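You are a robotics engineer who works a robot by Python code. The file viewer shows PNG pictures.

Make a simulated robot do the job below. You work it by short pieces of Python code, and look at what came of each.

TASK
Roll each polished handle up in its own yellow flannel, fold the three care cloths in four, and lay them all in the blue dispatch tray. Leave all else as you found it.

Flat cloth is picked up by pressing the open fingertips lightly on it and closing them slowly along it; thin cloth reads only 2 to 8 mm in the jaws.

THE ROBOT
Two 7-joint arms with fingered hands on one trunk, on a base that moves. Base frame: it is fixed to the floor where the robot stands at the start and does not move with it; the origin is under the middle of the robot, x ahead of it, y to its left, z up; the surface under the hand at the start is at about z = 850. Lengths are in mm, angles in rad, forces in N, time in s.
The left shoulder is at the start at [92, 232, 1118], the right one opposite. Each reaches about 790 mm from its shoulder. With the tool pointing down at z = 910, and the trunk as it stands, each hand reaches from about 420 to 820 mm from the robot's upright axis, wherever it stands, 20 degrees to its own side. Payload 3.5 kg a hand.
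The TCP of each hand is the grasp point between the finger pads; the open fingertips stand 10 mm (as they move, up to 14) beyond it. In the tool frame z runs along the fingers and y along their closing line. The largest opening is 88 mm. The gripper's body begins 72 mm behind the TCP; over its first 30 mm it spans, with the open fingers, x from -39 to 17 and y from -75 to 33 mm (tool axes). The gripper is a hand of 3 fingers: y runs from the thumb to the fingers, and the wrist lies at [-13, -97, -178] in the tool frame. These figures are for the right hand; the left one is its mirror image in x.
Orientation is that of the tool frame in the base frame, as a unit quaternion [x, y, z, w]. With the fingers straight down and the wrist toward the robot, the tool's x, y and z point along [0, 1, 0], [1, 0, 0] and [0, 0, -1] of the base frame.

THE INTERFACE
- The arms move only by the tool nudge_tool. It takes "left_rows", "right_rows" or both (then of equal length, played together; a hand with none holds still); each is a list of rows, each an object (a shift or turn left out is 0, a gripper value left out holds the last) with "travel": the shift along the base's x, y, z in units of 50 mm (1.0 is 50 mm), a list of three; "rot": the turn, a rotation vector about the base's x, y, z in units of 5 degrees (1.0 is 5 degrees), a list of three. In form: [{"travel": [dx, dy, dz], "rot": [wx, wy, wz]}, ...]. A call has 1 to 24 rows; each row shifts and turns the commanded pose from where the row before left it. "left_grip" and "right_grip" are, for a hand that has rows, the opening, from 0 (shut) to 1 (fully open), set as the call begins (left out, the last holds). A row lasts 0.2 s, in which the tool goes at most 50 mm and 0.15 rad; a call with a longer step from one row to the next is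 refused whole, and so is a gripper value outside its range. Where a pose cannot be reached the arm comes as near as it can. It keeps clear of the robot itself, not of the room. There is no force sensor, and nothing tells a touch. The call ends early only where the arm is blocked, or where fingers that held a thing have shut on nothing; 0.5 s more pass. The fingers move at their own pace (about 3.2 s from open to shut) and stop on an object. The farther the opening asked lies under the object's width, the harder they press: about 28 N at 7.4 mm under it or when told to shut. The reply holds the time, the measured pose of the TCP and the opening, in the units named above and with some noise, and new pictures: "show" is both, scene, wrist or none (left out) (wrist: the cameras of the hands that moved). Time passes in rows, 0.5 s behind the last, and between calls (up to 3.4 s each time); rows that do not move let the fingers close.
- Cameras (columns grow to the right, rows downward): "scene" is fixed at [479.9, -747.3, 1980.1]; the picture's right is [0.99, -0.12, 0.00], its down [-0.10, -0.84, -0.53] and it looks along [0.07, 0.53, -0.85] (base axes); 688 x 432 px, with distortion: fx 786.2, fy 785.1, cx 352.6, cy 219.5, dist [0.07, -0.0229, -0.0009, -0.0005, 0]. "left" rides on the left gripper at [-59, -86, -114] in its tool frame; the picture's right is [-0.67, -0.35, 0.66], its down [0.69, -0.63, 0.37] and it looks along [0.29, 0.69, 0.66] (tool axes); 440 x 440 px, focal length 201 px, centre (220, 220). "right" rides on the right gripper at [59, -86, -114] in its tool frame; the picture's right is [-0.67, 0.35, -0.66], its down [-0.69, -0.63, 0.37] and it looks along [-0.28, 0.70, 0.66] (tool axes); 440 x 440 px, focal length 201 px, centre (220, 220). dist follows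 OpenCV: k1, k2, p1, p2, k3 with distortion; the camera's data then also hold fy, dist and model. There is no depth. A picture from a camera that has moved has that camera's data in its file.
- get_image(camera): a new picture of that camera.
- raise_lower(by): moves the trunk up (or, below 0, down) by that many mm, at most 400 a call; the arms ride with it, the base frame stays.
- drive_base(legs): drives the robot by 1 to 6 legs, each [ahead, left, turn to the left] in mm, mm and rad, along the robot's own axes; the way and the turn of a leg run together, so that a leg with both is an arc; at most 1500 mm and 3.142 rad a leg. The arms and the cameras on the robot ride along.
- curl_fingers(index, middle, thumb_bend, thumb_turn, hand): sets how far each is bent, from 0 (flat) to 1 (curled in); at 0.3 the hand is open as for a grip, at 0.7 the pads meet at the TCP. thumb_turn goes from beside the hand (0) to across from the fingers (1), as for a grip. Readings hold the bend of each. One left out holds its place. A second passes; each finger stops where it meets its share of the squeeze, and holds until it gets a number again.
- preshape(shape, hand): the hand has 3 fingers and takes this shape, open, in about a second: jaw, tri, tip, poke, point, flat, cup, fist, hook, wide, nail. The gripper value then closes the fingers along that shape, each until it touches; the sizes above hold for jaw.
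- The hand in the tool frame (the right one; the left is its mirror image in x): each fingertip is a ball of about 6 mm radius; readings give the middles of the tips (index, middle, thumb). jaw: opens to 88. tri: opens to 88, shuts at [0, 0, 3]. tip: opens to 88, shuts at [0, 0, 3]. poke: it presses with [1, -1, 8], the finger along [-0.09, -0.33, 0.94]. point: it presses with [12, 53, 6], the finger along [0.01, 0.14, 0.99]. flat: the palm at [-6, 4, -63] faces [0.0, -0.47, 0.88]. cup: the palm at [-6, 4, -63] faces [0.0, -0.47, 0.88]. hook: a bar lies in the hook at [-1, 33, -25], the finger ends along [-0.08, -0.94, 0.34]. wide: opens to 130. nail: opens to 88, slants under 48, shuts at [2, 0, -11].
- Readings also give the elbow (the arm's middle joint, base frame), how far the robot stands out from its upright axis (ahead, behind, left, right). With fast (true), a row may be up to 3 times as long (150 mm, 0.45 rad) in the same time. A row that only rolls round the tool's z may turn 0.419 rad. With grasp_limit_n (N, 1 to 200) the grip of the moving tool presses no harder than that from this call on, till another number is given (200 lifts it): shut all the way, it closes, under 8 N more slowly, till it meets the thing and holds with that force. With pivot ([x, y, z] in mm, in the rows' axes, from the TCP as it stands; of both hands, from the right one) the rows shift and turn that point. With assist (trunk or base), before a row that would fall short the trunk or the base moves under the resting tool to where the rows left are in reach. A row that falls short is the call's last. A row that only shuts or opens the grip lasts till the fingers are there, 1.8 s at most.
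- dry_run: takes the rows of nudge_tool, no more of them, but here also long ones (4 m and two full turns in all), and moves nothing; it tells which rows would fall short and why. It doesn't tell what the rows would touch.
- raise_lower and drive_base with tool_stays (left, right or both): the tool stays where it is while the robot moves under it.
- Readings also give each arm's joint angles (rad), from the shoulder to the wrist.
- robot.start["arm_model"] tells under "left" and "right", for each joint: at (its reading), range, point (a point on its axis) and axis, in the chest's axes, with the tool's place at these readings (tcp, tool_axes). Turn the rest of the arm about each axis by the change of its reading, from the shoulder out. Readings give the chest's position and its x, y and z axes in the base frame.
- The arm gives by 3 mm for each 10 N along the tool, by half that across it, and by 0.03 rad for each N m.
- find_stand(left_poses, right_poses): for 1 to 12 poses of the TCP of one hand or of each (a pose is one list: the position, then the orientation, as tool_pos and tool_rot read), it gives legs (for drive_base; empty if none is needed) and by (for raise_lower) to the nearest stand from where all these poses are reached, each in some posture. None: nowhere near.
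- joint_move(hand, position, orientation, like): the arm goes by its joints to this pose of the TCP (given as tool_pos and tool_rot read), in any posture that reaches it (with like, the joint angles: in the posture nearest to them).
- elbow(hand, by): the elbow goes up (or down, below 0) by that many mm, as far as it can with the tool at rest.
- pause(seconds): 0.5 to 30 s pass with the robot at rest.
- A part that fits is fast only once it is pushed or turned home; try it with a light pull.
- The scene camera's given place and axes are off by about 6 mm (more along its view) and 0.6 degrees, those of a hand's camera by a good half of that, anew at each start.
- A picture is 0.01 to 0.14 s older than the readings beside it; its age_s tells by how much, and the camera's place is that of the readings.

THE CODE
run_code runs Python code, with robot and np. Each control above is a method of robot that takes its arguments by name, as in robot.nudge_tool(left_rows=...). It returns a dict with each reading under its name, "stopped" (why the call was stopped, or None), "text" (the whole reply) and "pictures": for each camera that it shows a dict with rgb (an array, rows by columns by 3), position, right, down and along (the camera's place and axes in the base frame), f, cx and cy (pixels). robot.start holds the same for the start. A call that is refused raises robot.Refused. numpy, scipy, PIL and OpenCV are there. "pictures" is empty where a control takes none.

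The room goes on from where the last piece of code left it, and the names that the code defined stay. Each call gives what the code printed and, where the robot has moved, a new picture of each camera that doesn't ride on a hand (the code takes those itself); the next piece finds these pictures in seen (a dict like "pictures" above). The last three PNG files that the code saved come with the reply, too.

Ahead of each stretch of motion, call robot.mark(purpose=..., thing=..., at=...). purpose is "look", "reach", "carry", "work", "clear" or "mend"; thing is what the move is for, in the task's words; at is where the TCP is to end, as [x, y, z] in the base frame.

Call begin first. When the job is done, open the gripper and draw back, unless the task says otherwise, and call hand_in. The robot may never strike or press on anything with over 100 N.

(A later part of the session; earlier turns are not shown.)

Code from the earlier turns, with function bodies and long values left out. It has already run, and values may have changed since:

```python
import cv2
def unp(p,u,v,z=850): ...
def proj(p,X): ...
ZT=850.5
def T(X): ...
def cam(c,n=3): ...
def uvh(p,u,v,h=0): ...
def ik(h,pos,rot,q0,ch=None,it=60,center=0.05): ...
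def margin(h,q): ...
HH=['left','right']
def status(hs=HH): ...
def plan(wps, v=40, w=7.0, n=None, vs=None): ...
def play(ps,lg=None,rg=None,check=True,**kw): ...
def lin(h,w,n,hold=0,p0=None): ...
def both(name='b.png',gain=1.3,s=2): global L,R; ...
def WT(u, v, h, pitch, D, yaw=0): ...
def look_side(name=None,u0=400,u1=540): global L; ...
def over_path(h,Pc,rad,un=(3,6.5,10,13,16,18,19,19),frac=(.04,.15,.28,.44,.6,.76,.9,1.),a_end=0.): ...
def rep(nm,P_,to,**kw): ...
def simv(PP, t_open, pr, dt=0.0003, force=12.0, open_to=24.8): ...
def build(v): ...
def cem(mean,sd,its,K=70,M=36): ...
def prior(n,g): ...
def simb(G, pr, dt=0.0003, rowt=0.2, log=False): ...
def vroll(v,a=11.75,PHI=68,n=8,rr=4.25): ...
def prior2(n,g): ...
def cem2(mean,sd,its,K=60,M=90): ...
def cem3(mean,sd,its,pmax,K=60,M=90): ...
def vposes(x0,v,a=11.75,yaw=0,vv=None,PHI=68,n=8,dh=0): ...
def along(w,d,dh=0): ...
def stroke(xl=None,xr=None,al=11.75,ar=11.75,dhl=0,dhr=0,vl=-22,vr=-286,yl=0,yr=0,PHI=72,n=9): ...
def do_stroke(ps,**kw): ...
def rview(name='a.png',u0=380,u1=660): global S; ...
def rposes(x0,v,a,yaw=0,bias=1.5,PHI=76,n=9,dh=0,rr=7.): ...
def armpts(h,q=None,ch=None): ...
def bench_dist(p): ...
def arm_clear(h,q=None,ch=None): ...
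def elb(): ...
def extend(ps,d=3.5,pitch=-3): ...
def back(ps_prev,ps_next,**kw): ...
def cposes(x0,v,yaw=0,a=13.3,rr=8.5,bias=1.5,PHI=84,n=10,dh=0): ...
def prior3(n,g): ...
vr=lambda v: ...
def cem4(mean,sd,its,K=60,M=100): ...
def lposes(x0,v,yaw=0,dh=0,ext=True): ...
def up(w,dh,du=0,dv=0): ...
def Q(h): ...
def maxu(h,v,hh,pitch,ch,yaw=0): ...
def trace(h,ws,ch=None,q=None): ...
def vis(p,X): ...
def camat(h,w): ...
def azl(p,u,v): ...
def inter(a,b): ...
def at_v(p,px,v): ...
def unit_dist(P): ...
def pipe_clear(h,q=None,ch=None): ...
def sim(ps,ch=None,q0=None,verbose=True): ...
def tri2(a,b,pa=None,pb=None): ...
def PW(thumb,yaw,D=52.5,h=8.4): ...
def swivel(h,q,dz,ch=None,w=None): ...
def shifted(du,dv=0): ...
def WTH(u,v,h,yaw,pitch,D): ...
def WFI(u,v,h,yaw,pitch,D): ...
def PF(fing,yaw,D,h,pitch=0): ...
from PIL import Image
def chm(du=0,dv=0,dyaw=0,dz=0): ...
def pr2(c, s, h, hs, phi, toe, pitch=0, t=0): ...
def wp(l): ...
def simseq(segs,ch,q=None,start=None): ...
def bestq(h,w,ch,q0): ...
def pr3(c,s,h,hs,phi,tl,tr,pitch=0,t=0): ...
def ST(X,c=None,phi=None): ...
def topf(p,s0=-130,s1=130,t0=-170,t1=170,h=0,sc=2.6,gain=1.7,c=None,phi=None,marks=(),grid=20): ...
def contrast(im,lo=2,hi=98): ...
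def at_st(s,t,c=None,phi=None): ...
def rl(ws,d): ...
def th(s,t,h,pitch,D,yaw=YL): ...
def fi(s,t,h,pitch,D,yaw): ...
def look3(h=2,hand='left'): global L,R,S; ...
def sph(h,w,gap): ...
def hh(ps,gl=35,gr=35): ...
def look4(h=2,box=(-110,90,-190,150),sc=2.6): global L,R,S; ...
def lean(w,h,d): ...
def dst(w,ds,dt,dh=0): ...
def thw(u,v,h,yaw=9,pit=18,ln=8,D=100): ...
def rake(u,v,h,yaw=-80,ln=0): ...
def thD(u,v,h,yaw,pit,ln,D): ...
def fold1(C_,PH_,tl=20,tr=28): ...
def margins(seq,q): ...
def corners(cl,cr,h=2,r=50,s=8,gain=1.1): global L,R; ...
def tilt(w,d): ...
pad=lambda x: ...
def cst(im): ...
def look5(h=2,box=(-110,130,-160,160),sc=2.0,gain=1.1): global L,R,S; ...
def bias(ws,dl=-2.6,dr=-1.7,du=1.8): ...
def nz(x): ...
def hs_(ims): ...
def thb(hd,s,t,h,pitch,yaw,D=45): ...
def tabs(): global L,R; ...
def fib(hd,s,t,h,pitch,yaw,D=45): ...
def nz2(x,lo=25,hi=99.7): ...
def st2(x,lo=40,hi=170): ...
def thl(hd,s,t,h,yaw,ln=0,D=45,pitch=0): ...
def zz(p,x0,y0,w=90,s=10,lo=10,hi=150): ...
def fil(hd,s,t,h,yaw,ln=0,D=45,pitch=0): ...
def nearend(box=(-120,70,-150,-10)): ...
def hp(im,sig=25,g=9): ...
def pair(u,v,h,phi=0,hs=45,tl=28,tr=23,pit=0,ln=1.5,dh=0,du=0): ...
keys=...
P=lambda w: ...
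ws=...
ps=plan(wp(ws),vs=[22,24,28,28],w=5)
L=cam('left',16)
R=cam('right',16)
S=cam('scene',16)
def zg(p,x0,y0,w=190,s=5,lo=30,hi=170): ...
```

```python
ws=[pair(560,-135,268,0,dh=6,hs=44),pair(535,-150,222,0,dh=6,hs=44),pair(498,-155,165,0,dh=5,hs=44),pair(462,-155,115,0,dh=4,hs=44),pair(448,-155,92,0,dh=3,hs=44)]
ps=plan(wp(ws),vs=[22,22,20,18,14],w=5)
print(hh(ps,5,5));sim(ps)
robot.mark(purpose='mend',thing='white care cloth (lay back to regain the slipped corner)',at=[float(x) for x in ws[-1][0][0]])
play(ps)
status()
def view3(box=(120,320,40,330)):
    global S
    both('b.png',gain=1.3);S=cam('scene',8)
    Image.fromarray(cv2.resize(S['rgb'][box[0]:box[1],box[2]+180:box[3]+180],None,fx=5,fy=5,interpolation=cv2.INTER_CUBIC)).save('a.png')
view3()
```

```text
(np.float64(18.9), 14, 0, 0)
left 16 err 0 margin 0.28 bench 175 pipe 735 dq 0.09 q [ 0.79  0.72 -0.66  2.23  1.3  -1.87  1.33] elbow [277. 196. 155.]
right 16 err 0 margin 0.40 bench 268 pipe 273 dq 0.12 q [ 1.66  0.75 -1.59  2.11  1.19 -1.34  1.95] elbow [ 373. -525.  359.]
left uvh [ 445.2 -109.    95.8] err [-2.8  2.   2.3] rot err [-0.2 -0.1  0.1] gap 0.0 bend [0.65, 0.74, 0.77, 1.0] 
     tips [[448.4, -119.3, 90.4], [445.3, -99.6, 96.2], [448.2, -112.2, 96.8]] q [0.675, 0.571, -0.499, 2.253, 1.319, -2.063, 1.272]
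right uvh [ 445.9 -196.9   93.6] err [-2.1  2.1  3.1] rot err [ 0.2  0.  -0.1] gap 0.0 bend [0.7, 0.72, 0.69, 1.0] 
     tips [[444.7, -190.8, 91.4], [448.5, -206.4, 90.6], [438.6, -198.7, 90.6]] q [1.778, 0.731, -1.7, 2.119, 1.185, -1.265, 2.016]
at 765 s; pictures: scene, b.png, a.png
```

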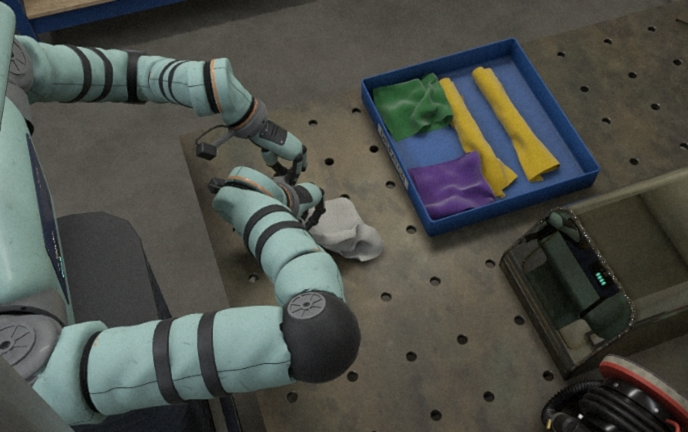

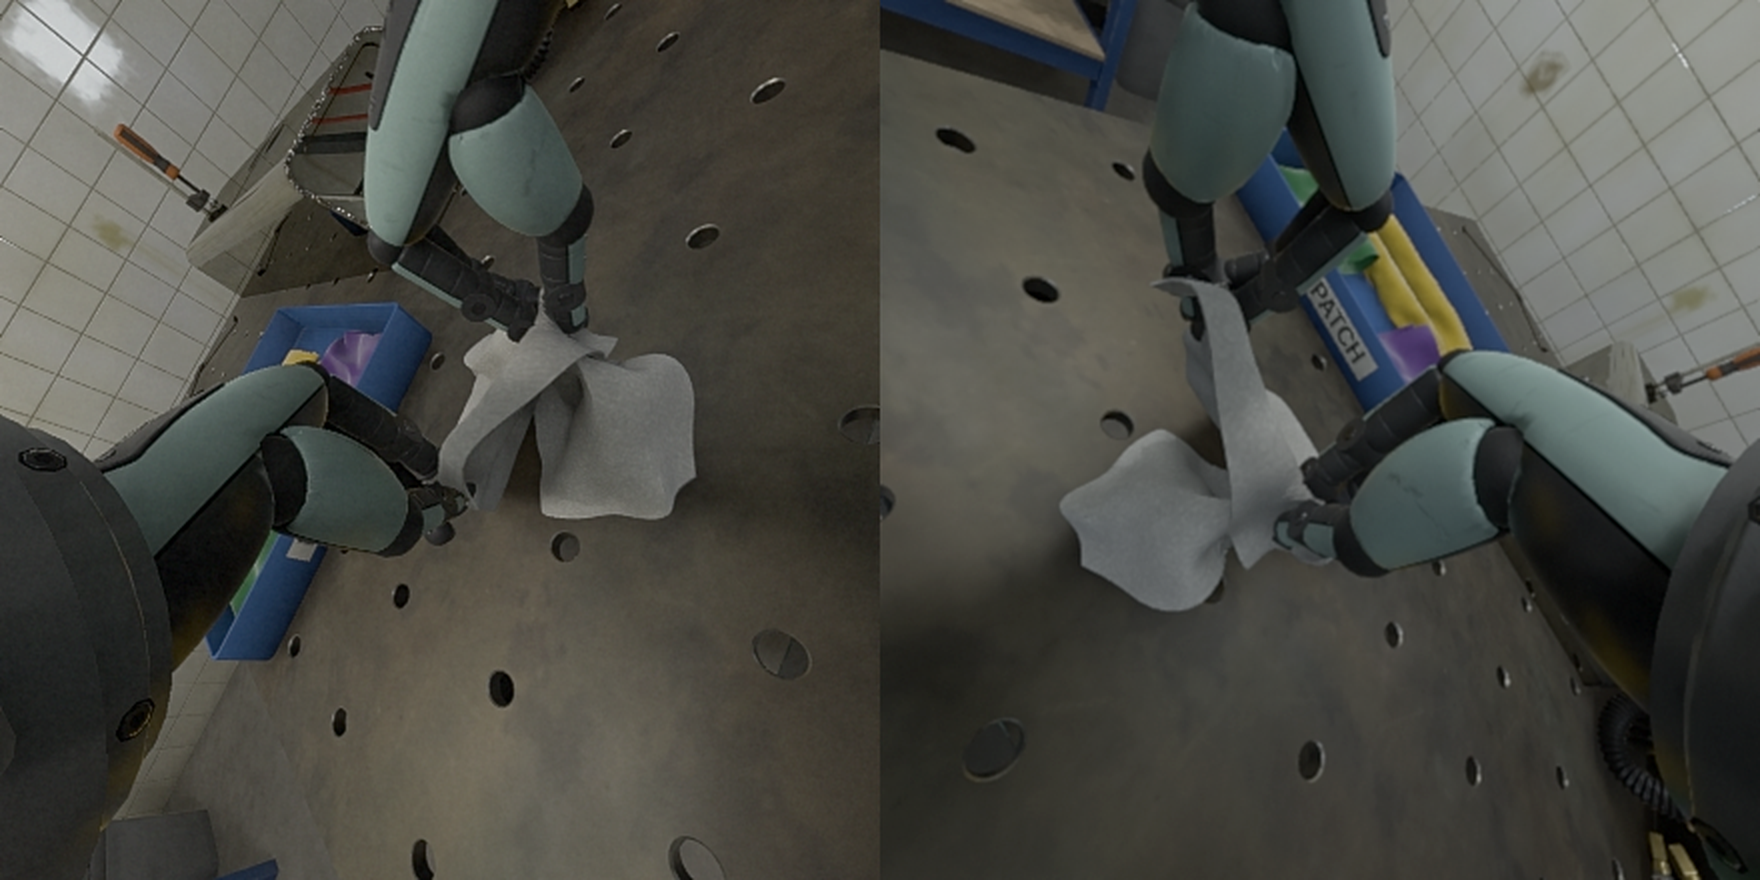

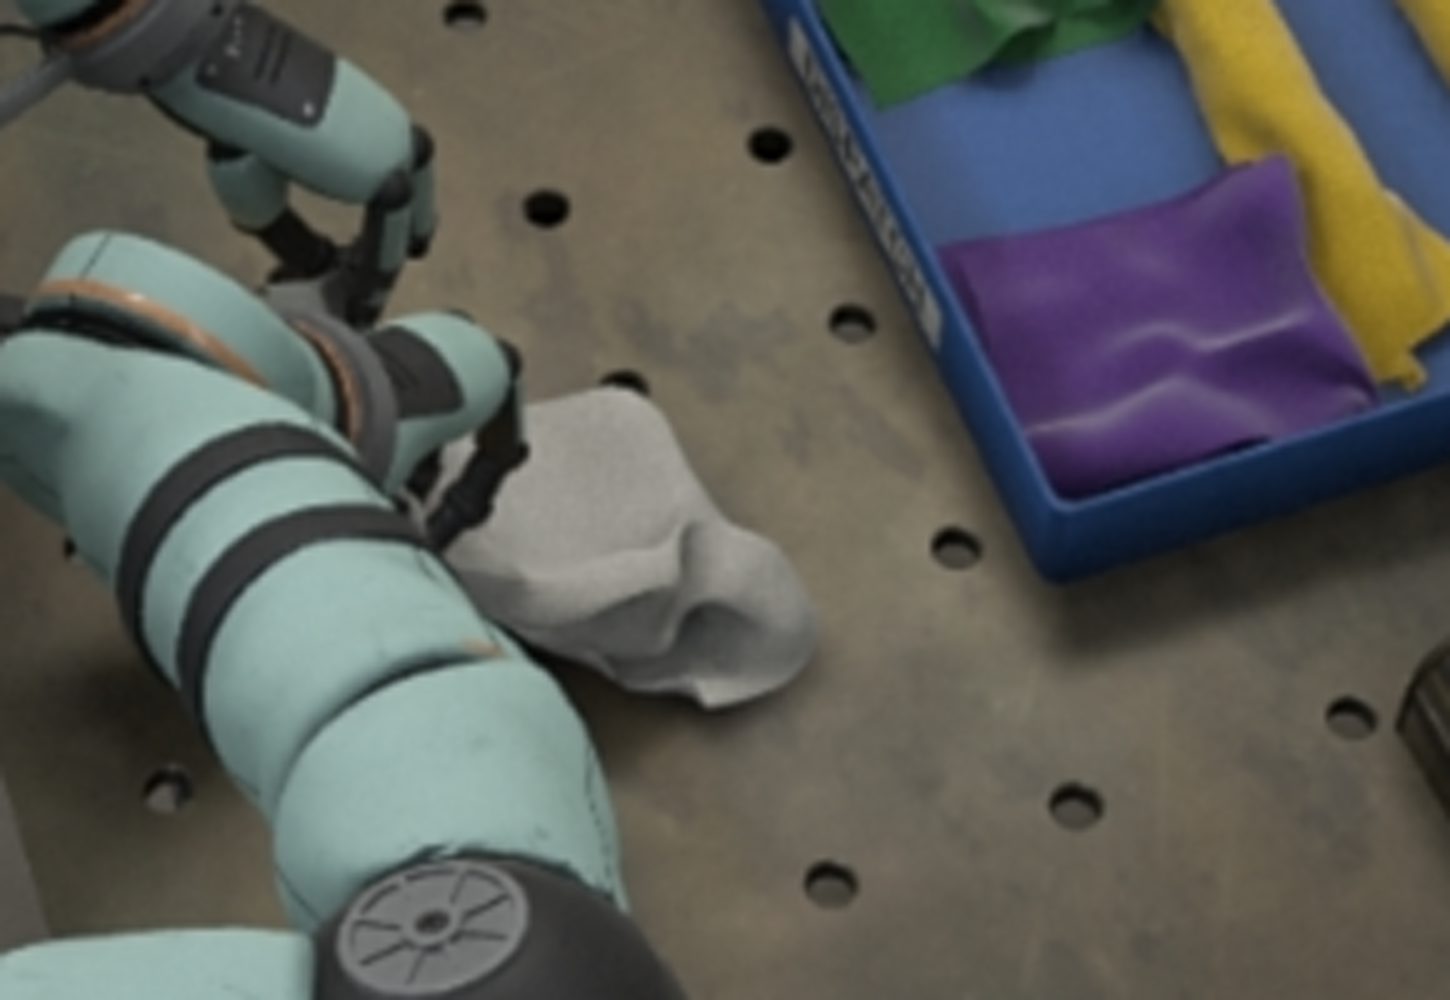

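```python
L=cam('left',8);R=cam('right',8)
print('B',tri2((347.5,238.5),(100,283)))
def arc(P0,phi,ths,Rr=205,side=0,**k):
    f=np.array([np.cos(np.radians(phi)),np.sin(np.radians(phi))]);n=np.array([-f[1],f[0]]);out=[]
    for th in ths:
        m=np.array(P0,float)-f*Rr*np.sin(np.radians(th))-n*side*np.sin(np.radians(th))
        out.append(pair(*m,Rr*np.cos(np.radians(th))+3,phi,hs=44,dh=4,**k))
    return out
for phi,P0 in ((32,(575,-172)),(22,(580,-185)),(12,(575,-190))):
    ws=[pair(500,-165,170,phi*.3,hs=44,dh=4),pair(560,-178,228,phi*.8,hs=44,dh=5),pair(P0[0]+6,P0[1]+4,232,phi,hs=44,dh=5)]+arc(P0,phi,[5,18,32,46,58,66])
    ps=plan(wp(ws),v=22,w=5)
    print(phi,hh(ps,5,5),T(ws[-1][0][0]).round(),T(ws[-1][1][0]).round());q=sim(ps)
    f=np.array([np.cos(np.radians(phi)),np.sin(np.radians(phi))]);n=np.array([-f[1],f[0]])
    th=np.array(P0)-f*(187+60)+n*35
    for pit in (10,25):
        w=WTH(*th,7,phi-25,pit,45)
        sim({'left':lin('left',w,10,p0=ws[-1][0])},q0=q)
```

```text
B (array([ 400.4, -170.8,    4.8]), 0.5)
32 (np.float64(17.3), 7, 0, 0) [ 393. -234.   88.] [ 439. -309.   84.]
left 23 err 0 margin 0.19 bench 136 pipe 577 dq 0.10 q [ 1.58  0.44 -1.46  2.11  1.58 -2.14  2.81] elbow [386.  45. 311.]
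right 23 err 0 margin 0.34 bench 262 pipe 146 dq 0.22 q [ 1.37  1.19 -1.41  2.17  1.4  -0.83  0.69] elbow [ 292. -654.  336.]
left 10 err 28 margin 0.02 bench 175 pipe 529 dq 0.16 q [ 1.26  0.15 -1.53  1.93  1.42 -2.6   2.98] elbow [350.  -8. 193.]
left 10 err 125 margin 0.02 bench 173 pipe 530 dq 0.15 q [ 1.9  -0.1  -1.99  1.91  1.64 -2.24  2.98] elbow [ 343. -124.  343.]
22 (np.float64(18.7), 10, 0, 0) [ 390. -214.   88.] [ 423. -296.   84.]
left 23 err 0 margin 0.30 bench 136 pipe 608 dq 0.10 q [ 1.36  0.52 -1.31  2.22  1.44 -2.18  2.53] elbow [372.  90. 257.]
right 23 err 0 margin 0.23 bench 262 pipe 155 dq 0.21 q [ 1.41  1.16 -1.47  2.28  1.17 -0.96  1.16] elbow [ 301. -645.  340.]
left 10 err 0 margin 0.17 bench 174 pipe 575 dq 0.04 q [ 1.23  0.29 -1.56  2.1   1.2  -2.42  2.84] elbow [353.  34. 192.]
left 10 err 0 margin 0.07 bench 124 pipe 582 dq 0.11 q [ 1.02  0.23 -1.59  2.1   0.92 -2.69  2.86] elbow [315.  36. 134.]
12 (np.float64(18.9), 0, 0, 0) [ 383. -186.   88.] [ 401. -272.   84.]
left 22 err 0 margin 0.18 bench 136 pipe 647 dq 0.10 q [ 1.14  0.62 -1.14  2.33  1.33 -2.14  2.18] elbow [343. 135. 211.]
right 22 err 0 margin 0.14 bench 262 pipe 183 dq 0.15 q [ 1.49  1.05 -1.55  2.37  1.06 -1.19  1.64] elbow [ 325. -617.  344.]
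left 10 err 0 margin 0.18 bench 133 pipe 625 dq 0.06 q [ 0.93  0.44 -1.41  2.28  0.85 -2.26  2.33] elbow [305. 103. 133.]
left 10 err 0 margin 0.14 bench 112 pipe 635 dq 0.10 q [ 0.85  0.43 -1.53  2.3   0.43 -2.27  2.31] elbow [283. 108. 111.]
at 765 s; pictures: none, as the robot has not moved
```

```python
phi=0;P0=(622,-292)
ws=[pair(490,-185,170,0,hs=44,dh=4),pair(550,-250,232,0,hs=44,dh=5),pair(610,-290,240,0,hs=44,dh=5),pair(638,-292,232,phi,hs=44,dh=5)]
ps1=plan(wp(ws),v=24,w=5)
print(hh(ps1,5,5));q=sim(ps1)
ws2=arc(P0,phi,[2,16,30,44,56,65],Rr=208,side=10)
p0={h:w for h,w in zip(HH,ws[-1])}
seq={h:[w for a,b in zip([ws[-1]]+ws2[:-1],ws2) for w in lin(h,b[i],3,p0=a[i])] for i,h in enumerate(HH)}
q=sim(seq,q0=q);print(T(ws2[-1][0][0]).round(),T(ws2[-1][1][0]).round())
e=pair(438,-345,35,0,hs=44)
q=sim({h:lin(h,e[i],6,p0=ws2[-1][i]) for i,h in enumerate(HH)},q0=q)
for pit in (10,25):
    w=WTH(385,-300,7,-25,pit,45)
    sim({'left':lin('left',w,10,p0=e[0])},q0=q)
```

```text
(np.float64(18.9), 0, 0, 0)
left 14 err 0 margin 0.31 bench 136 pipe 632 dq 0.14 q [ 1.51  0.26 -0.61  1.1   1.34 -1.73  0.93] elbow [383.   6. 295.]
right 14 err 0 margin 0.41 bench 279 pipe 202 dq 0.11 q [ 1.76  0.99 -1.44  1.45  1.84 -1.11  0.82] elbow [ 340. -579.  409.]
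left 18 err 0 margin 0.51 bench 192 pipe 588 dq 0.09 q [ 1.14  0.42 -1.02  2.01  1.22 -1.91  1.68] elbow [349.  80. 192.]
right 18 err 0 margin 0.16 bench 266 pipe 136 dq 0.09 q [ 1.41  1.26 -1.49  2.36  1.09 -1.17  1.62] elbow [ 280. -664.  351.]
[ 433. -257.   93.] [ 433. -345.   89.]
left 6 err 0 margin 0.54 bench 170 pipe 546 dq 0.04 q [ 1.11  0.28 -1.14  1.8   1.01 -1.73  1.62] elbow [340.  43. 170.]
right 6 err 0 margin 0.16 bench 212 pipe 113 dq 0.03 q [ 1.21  1.33 -1.49  2.28  0.89 -0.99  1.49] elbow [ 252. -687.  324.]
left 10 err 0 margin 0.60 bench 135 pipe 545 dq 0.03 q [ 0.99  0.24 -1.26  1.91  0.7  -1.81  1.8 ] elbow [316.  40. 135.]
left 10 err 0 margin 0.54 bench 109 pipe 547 dq 0.08 q [ 0.9   0.27 -1.36  1.98  0.3  -1.73  1.85] elbow [297.  56. 114.]
at 765 s; pictures: none, as the robot has not moved
```

```python
robot.mark(purpose='mend',thing='white care cloth (lift free to lay it out flat)',at=[float(x) for x in ws[-1][0][0]])
play(ps1)
status()
view3((90,300,120,400))
```

```text
left uvh [ 636.1 -248.   236.5] err [-1.9  0.   2. ] rot err [ 0.1  0.1 -0. ] gap 0.0 bend [0.66, 0.74, 0.77, 1.0] 
     tips [[639.2, -258.2, 231.1], [636.2, -238.5, 237.0], [639.0, -251.1, 237.4]] q [1.461, 0.216, -0.501, 1.143, 1.286, -1.829, 0.946]
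right uvh [ 636.6 -335.2  232. ] err [-1.4  0.8  2.5] rot err [ 0.3  0.2 -0.1] gap 0.0 bend [0.7, 0.72, 0.69, 1.0] 
     tips [[635.4, -329.1, 229.8], [639.2, -344.7, 229.0], [629.3, -336.9, 229.0]] q [1.833, 1.0, -1.539, 1.475, 1.871, -1.054, 0.829]
at 770 s; pictures: scene, b.png, a.png
```

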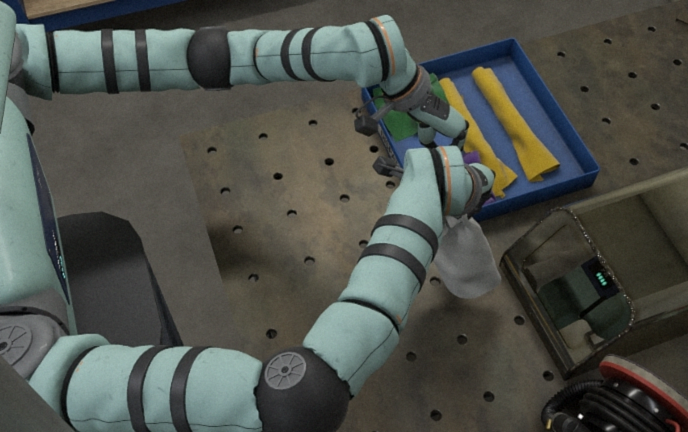

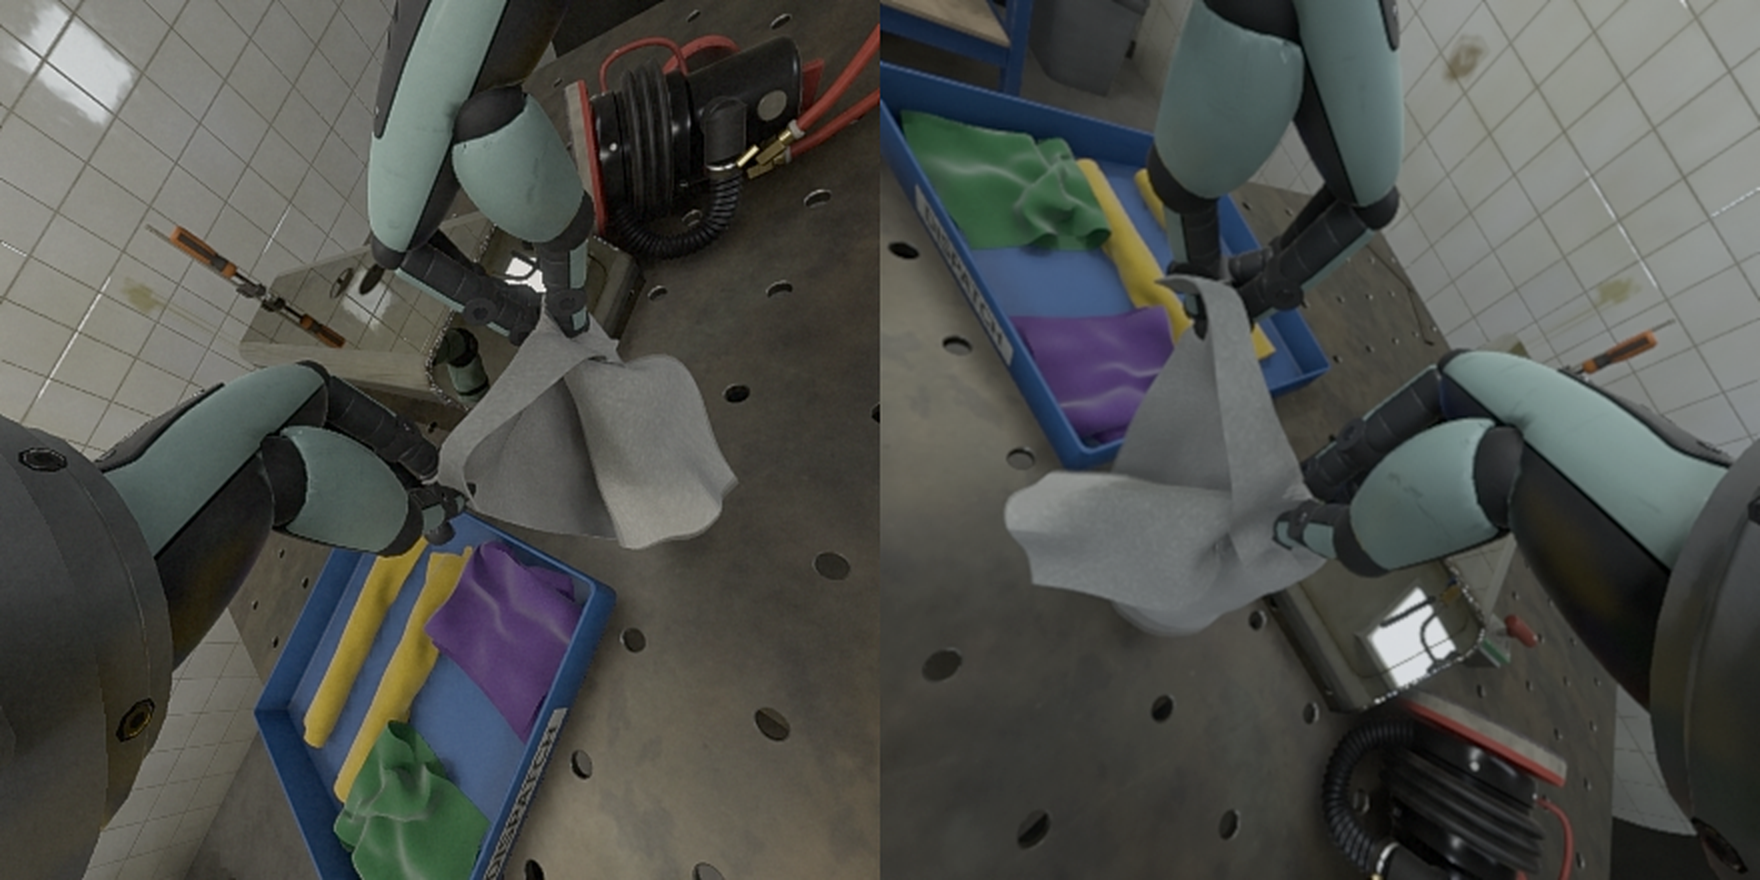

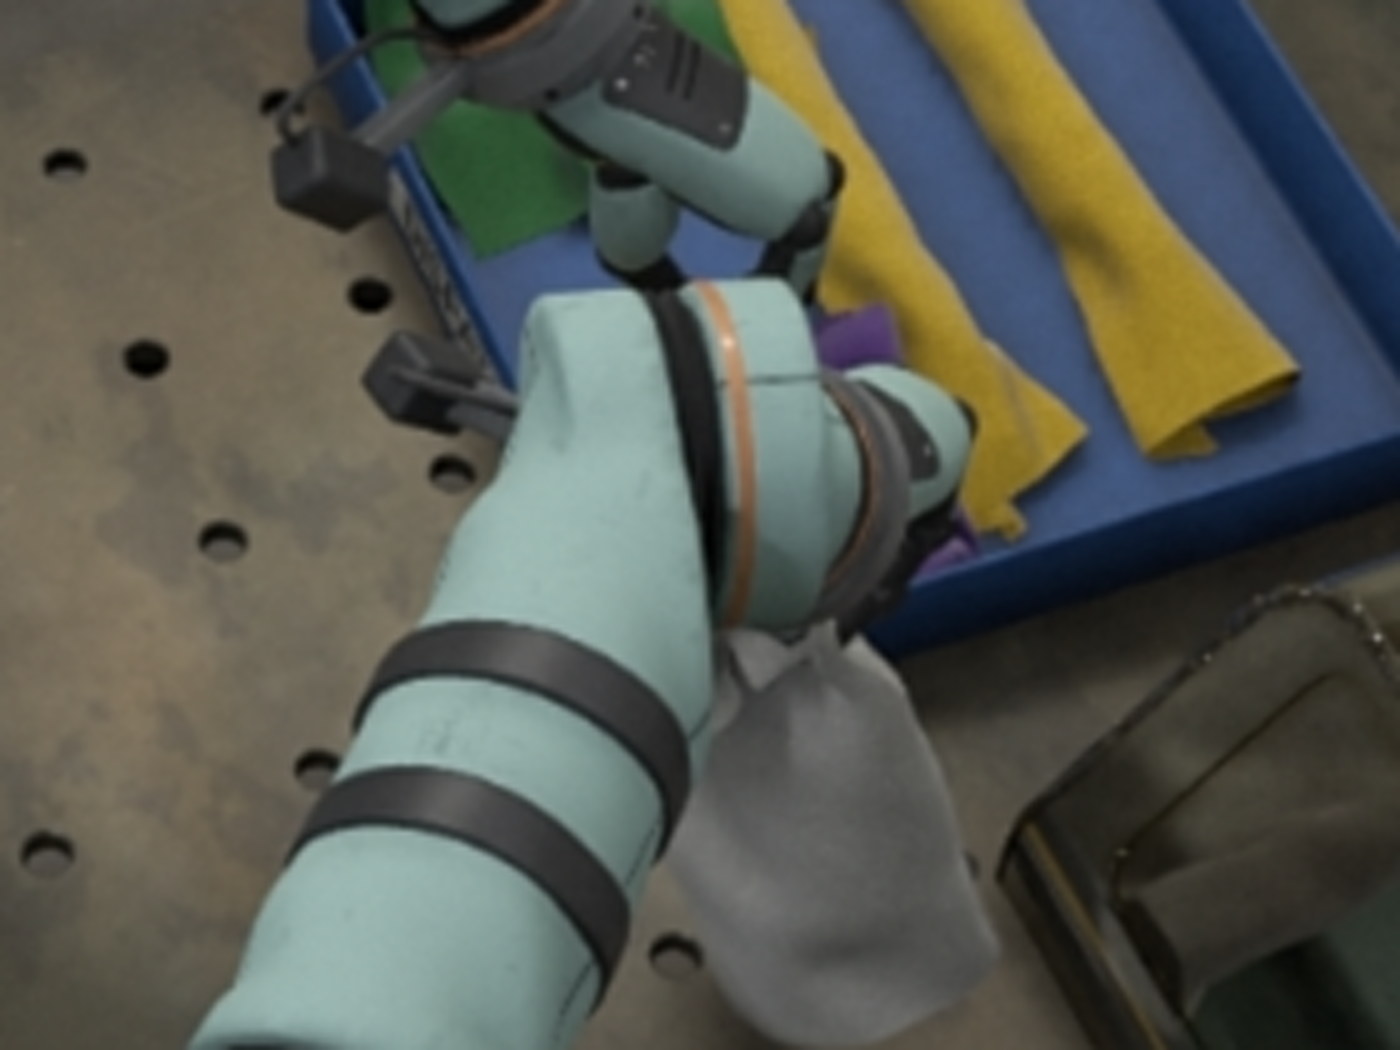

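```python
L=cam('left',16);R=cam('right',16);S=cam('scene',16)
def rimproj(pts,hs):
    im=zg(R,50,135);im2=zg(L,190,120)
    cols=[(255,0,0),(0,255,0),(0,128,255),(255,255,0),(255,0,255)]
    for h,c in zip(hs,cols):
        for p in pts:
            X=unp(S,*p,ZT+h)
            for I,cm,x0,y0 in ((im,R,50,135),(im2,L,190,120)):
                u,v=proj(cm,X);cv2.circle(I,(int((u-x0+.5)*5),int((v-y0+.5)*5)),4,c,-1)
    return np.hstack([im2,im])
pts=[(499,280),(496,289),(488,295),(478,298.5),(465,298.5),(455,294),(446,285)]
Image.fromarray(rimproj(pts,[0,20,40,60])).save('c.png')
Image.fromarray(zg(S,410,190,130,7)).save('a.png')
for h in (0,20,40): print(h,[uvh(S,*p,h).round()[:2].tolist() for p in pts])
```

```text
Traceback (most recent call last):
  File "code321", line 12, in <module>
    Image.fromarray(rimproj(pts,[0,20,40,60])).save('c.png')
                    ~~~~~~~^^^^^^^^^^^^^^^^^^
  File "code321", line 9, in rimproj
    u,v=proj(cm,X);cv2.circle(I,(int((u-x0+.5)*5),int((v-y0+.5)*5)),4,c,-1)
    ^^^
ValueError: not enough values to unpack (expected 2, got 1)
at 771 s; pictures: none, as the robot has not moved
```

```python
def rimproj(pts,hs):
    im=zg(R,50,135);im2=zg(L,190,120)
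    cols=[(255,0,0),(0,255,0),(0,128,255),(255,255,0),(255,0,255)]
    for h,c in zip(hs,cols):
        for p in pts:
            X=unp(S,*p,ZT+h)
            for I,cm,x0,y0 in ((im,R,50,135),(im2,L,190,120)):
                u,v=np.ravel(proj(cm,X));cv2.circle(I,(int((u-x0+.5)*5),int((v-y0+.5)*5)),4,c,-1)
    return np.hstack([im2,im])
Image.fromarray(rimproj(pts,[0,20,40,60])).save('c.png')
Image.fromarray(zg(S,410,190,130,7)).save('a.png')
for h in (0,20,40): print(h,[uvh(S,*p,h).round()[:2].tolist() for p in pts])
```

```text
0 [[727.0, -348.0], [715.0, -361.0], [699.0, -366.0], [681.0, -367.0], [662.0, -360.0], [650.0, -347.0], [643.0, -328.0]]
20 [[719.0, -356.0], [708.0, -369.0], [692.0, -375.0], [674.0, -375.0], [655.0, -368.0], [644.0, -356.0], [637.0, -337.0]]
40 [[712.0, -365.0], [701.0, -377.0], [685.0, -383.0], [668.0, -383.0], [649.0, -377.0], [637.0, -365.0], [631.0, -346.0]]
at 771 s; pictures: c.png, a.png
```

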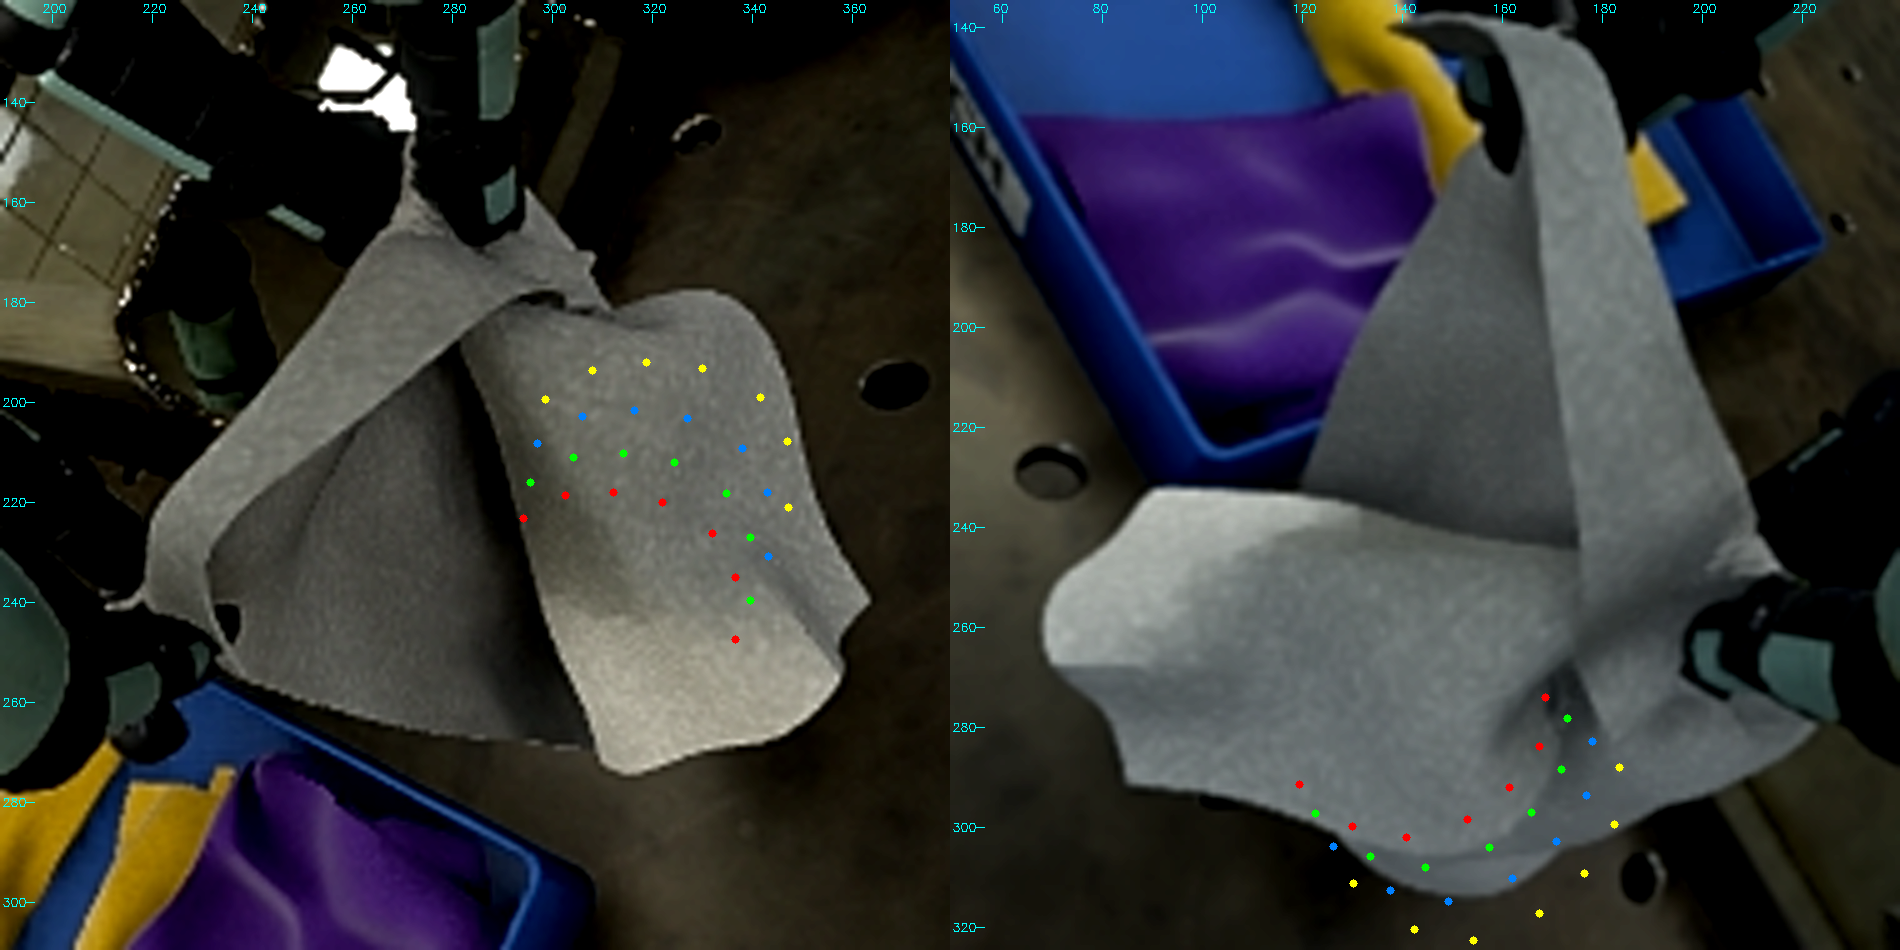

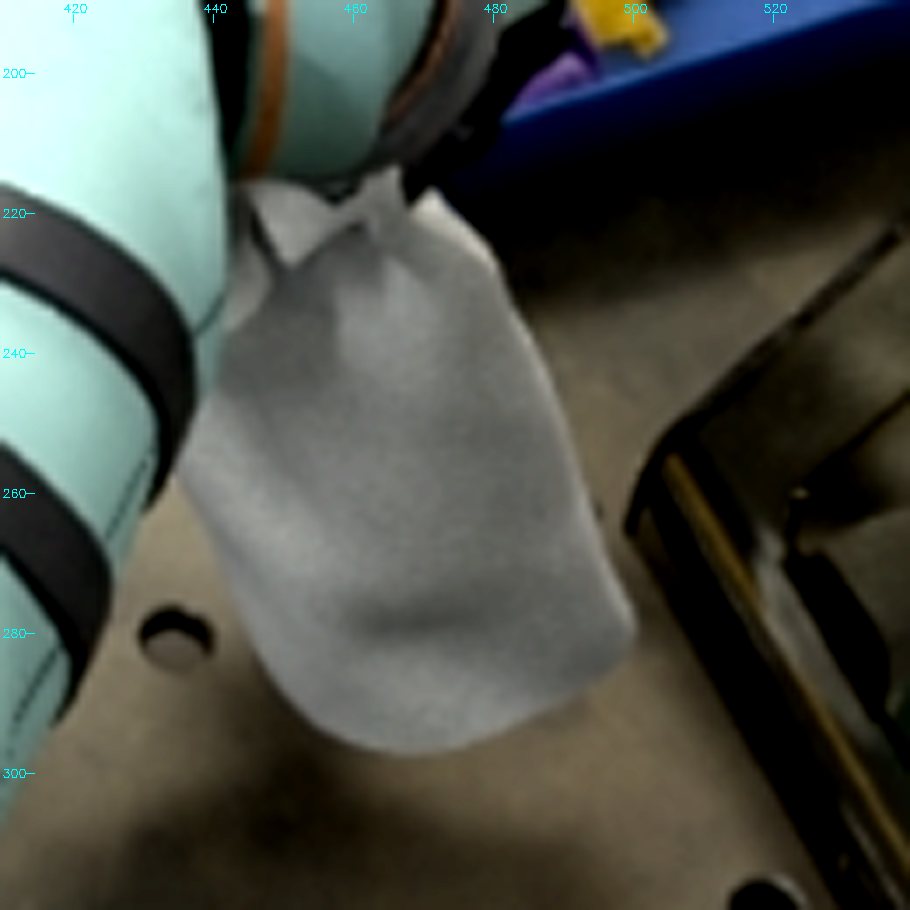

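```python
ws2=arc((618,-292),0,[2,16,30,44,52],Rr=208,side=12)
ps=plan(wp(ws2),v=22,w=5)
sim(ps)
robot.mark(purpose='mend',thing='white care cloth (lay out on a taut arc)',at=[float(x) for x in ws2[-1][0][0]])
play(ps)
status()
view3((170,380,80,370))
```

```text
left 11 err 0 margin 0.55 bench 186 pipe 589 dq 0.11 q [ 1.12  0.34 -0.84  1.96  1.31 -2.07  1.62] elbow [349.  61. 186.]
right 11 err 0 margin 0.20 bench 306 pipe 142 dq 0.11 q [ 1.62  1.29 -1.58  2.31  1.24 -1.09  1.55] elbow [ 283. -658.  394.]
left uvh [ 451.4 -256.7  135.1] err [-2.6  0.8  2. ] rot err [-0.1 -0.1 -0. ] gap 0.0 bend [0.66, 0.74, 0.77, 1.0] 
     tips [[454.6, -266.9, 129.7], [451.6, -247.2, 135.6], [454.4, -259.8, 136.0]] q [1.04, 0.257, -0.744, 1.981, 1.306, -2.211, 1.597]
right uvh [ 452.7 -344.8  131.9] err [-1.4  0.7  2.8] rot err [ 0.4  0.1 -0.1] gap 0.0 bend [0.7, 0.72, 0.69, 1.0] 
     tips [[451.5, -338.7, 129.7], [455.3, -354.3, 128.9], [445.4, -346.5, 128.9]] q [1.7, 1.293, -1.648, 2.327, 1.232, -1.061, 1.578]
at 774 s; pictures: scene, b.png, a.png
```

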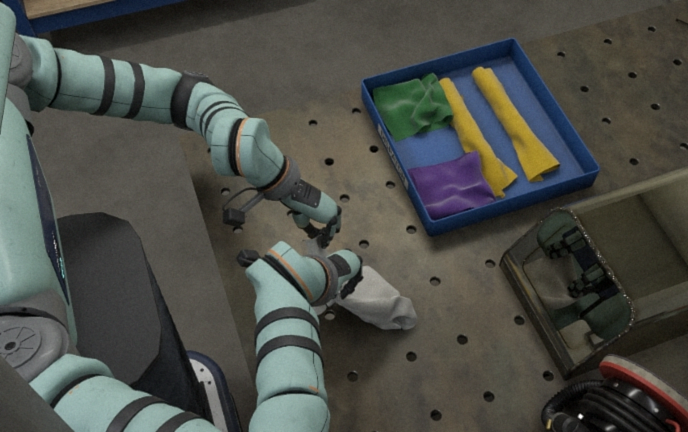

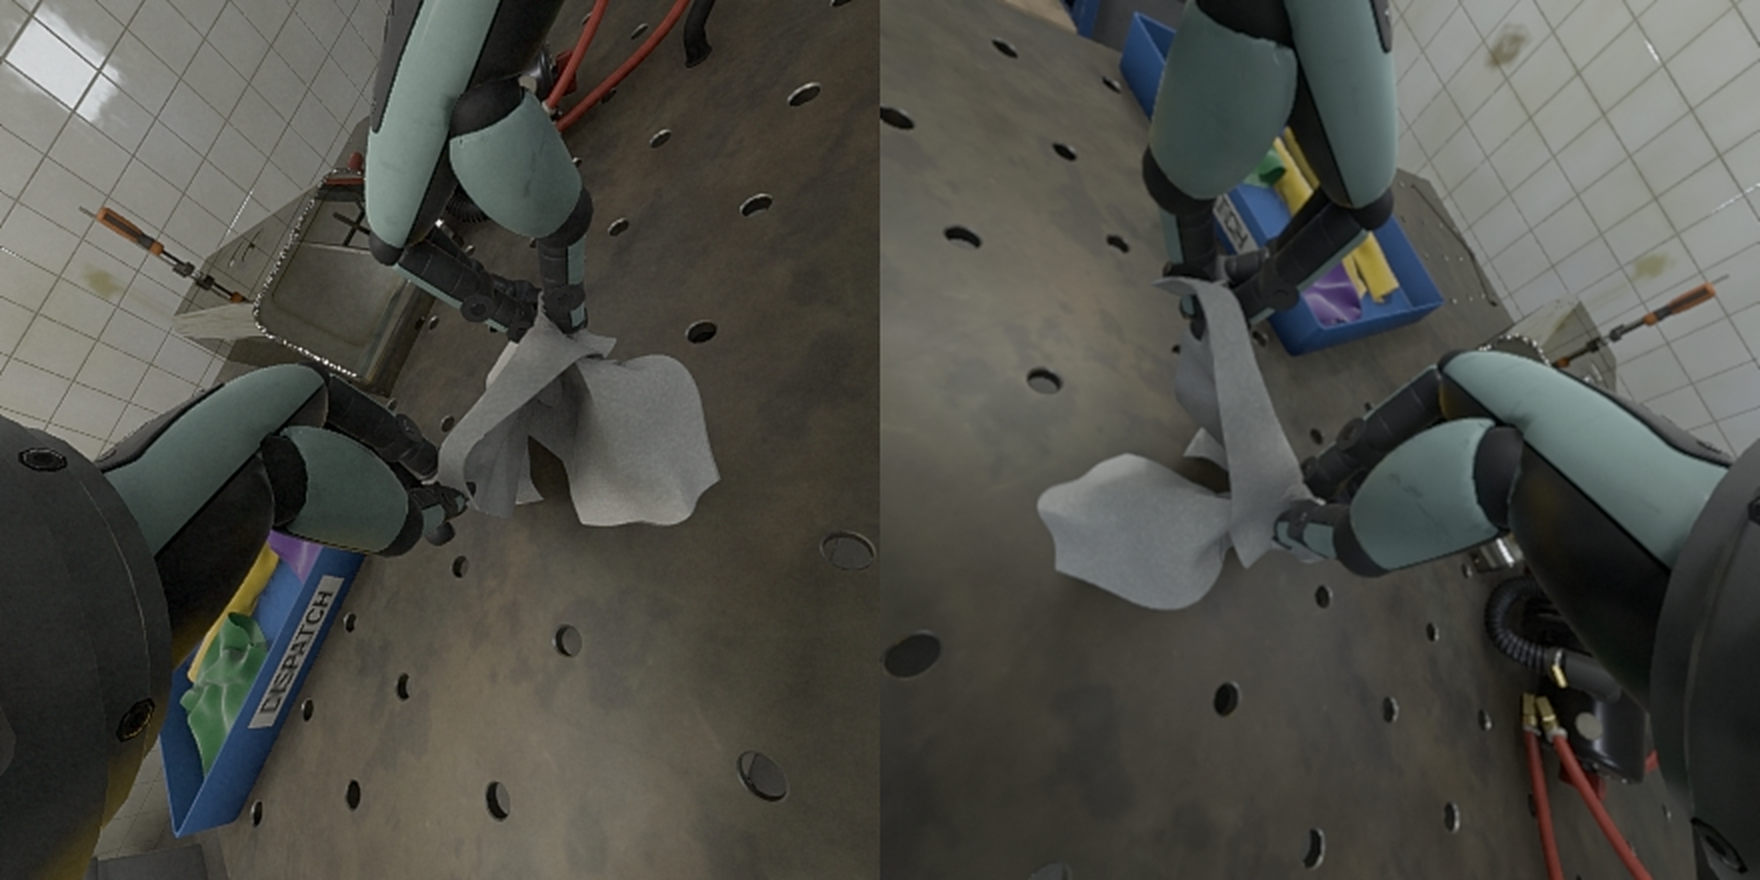

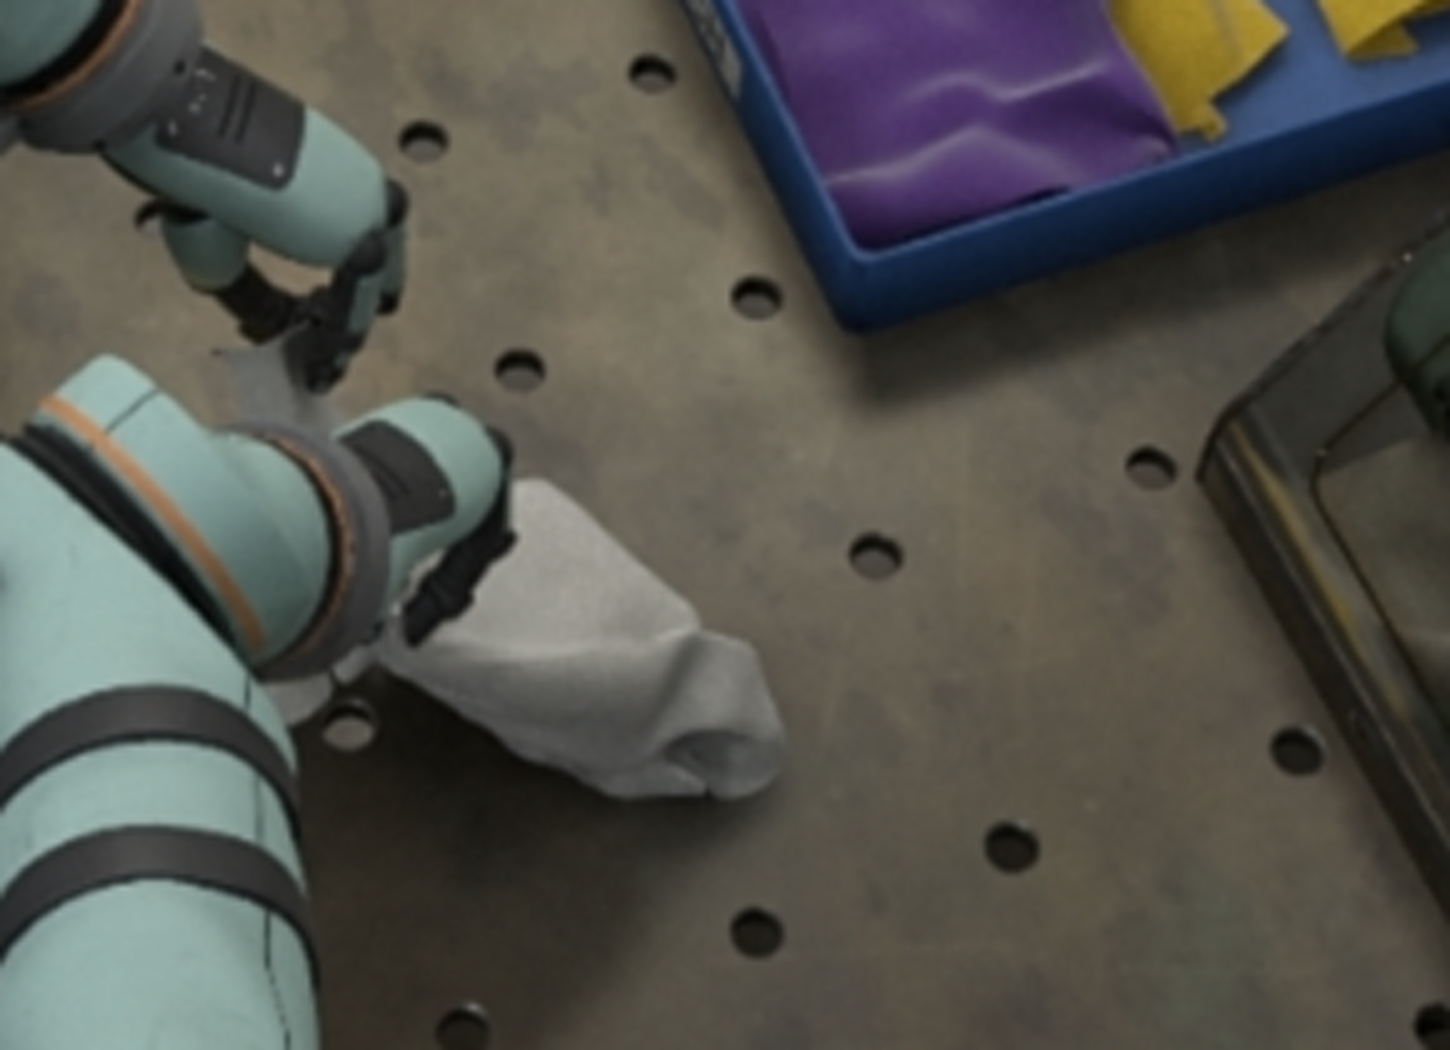

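```python
ws=[pair(480,-300,165,0,hs=44,dh=4),pair(530,-298,160,0,hs=44,dh=4,pit=-4),pair(585,-296,120,0,hs=44,dh=4,pit=-9),pair(625,-296,72,0,hs=44,dh=3,pit=-14)]
ps=plan(wp(ws),v=20,w=5)
print(hh(ps,5,5));sim(ps)
robot.mark(purpose='mend',thing='white care cloth (lay out forward)',at=[float(x) for x in ws[-1][0][0]])
play(ps)
status()
view3((170,380,120,410))
```

```text
(np.float64(18.9), 11, 0, 0)
left 13 err 0 margin 0.53 bench 170 pipe 590 dq 0.13 q [ 1.34  0.13 -0.65  0.83  1.3  -1.54  0.74] elbow [366. -17. 235.]
right 13 err 0 margin 0.23 bench 263 pipe 147 dq 0.11 q [ 1.53  0.81 -1.5   1.24  1.91 -1.04  0.67] elbow [ 361. -557.  330.]
left uvh [ 622.8 -251.2   75.8] err [-2.2  0.8  2.3] rot err [ 0.3 -0.  -0.1] gap 0.0 bend [0.65, 0.74, 0.77, 1.0] 
     tips [[624.6, -261.4, 69.7], [623.1, -241.8, 76.3], [625.9, -254.4, 76.0]] q [1.312, 0.134, -0.609, 0.897, 1.278, -1.602, 0.778]
right uvh [ 623.1 -338.7   73.1] err [-1.9  1.3  2.6] rot err [ 0.6  0.1 -0.2] gap 0.0 bend [0.7, 0.72, 0.69, 1.0] 
     tips [[621.5, -331.9, 70.6], [624.9, -348.2, 69.5], [615.3, -340.4, 72.0]] q [1.59, 0.84, -1.592, 1.29, 1.944, -0.979, 0.677]
at 777 s; pictures: scene, b.png, a.png
```

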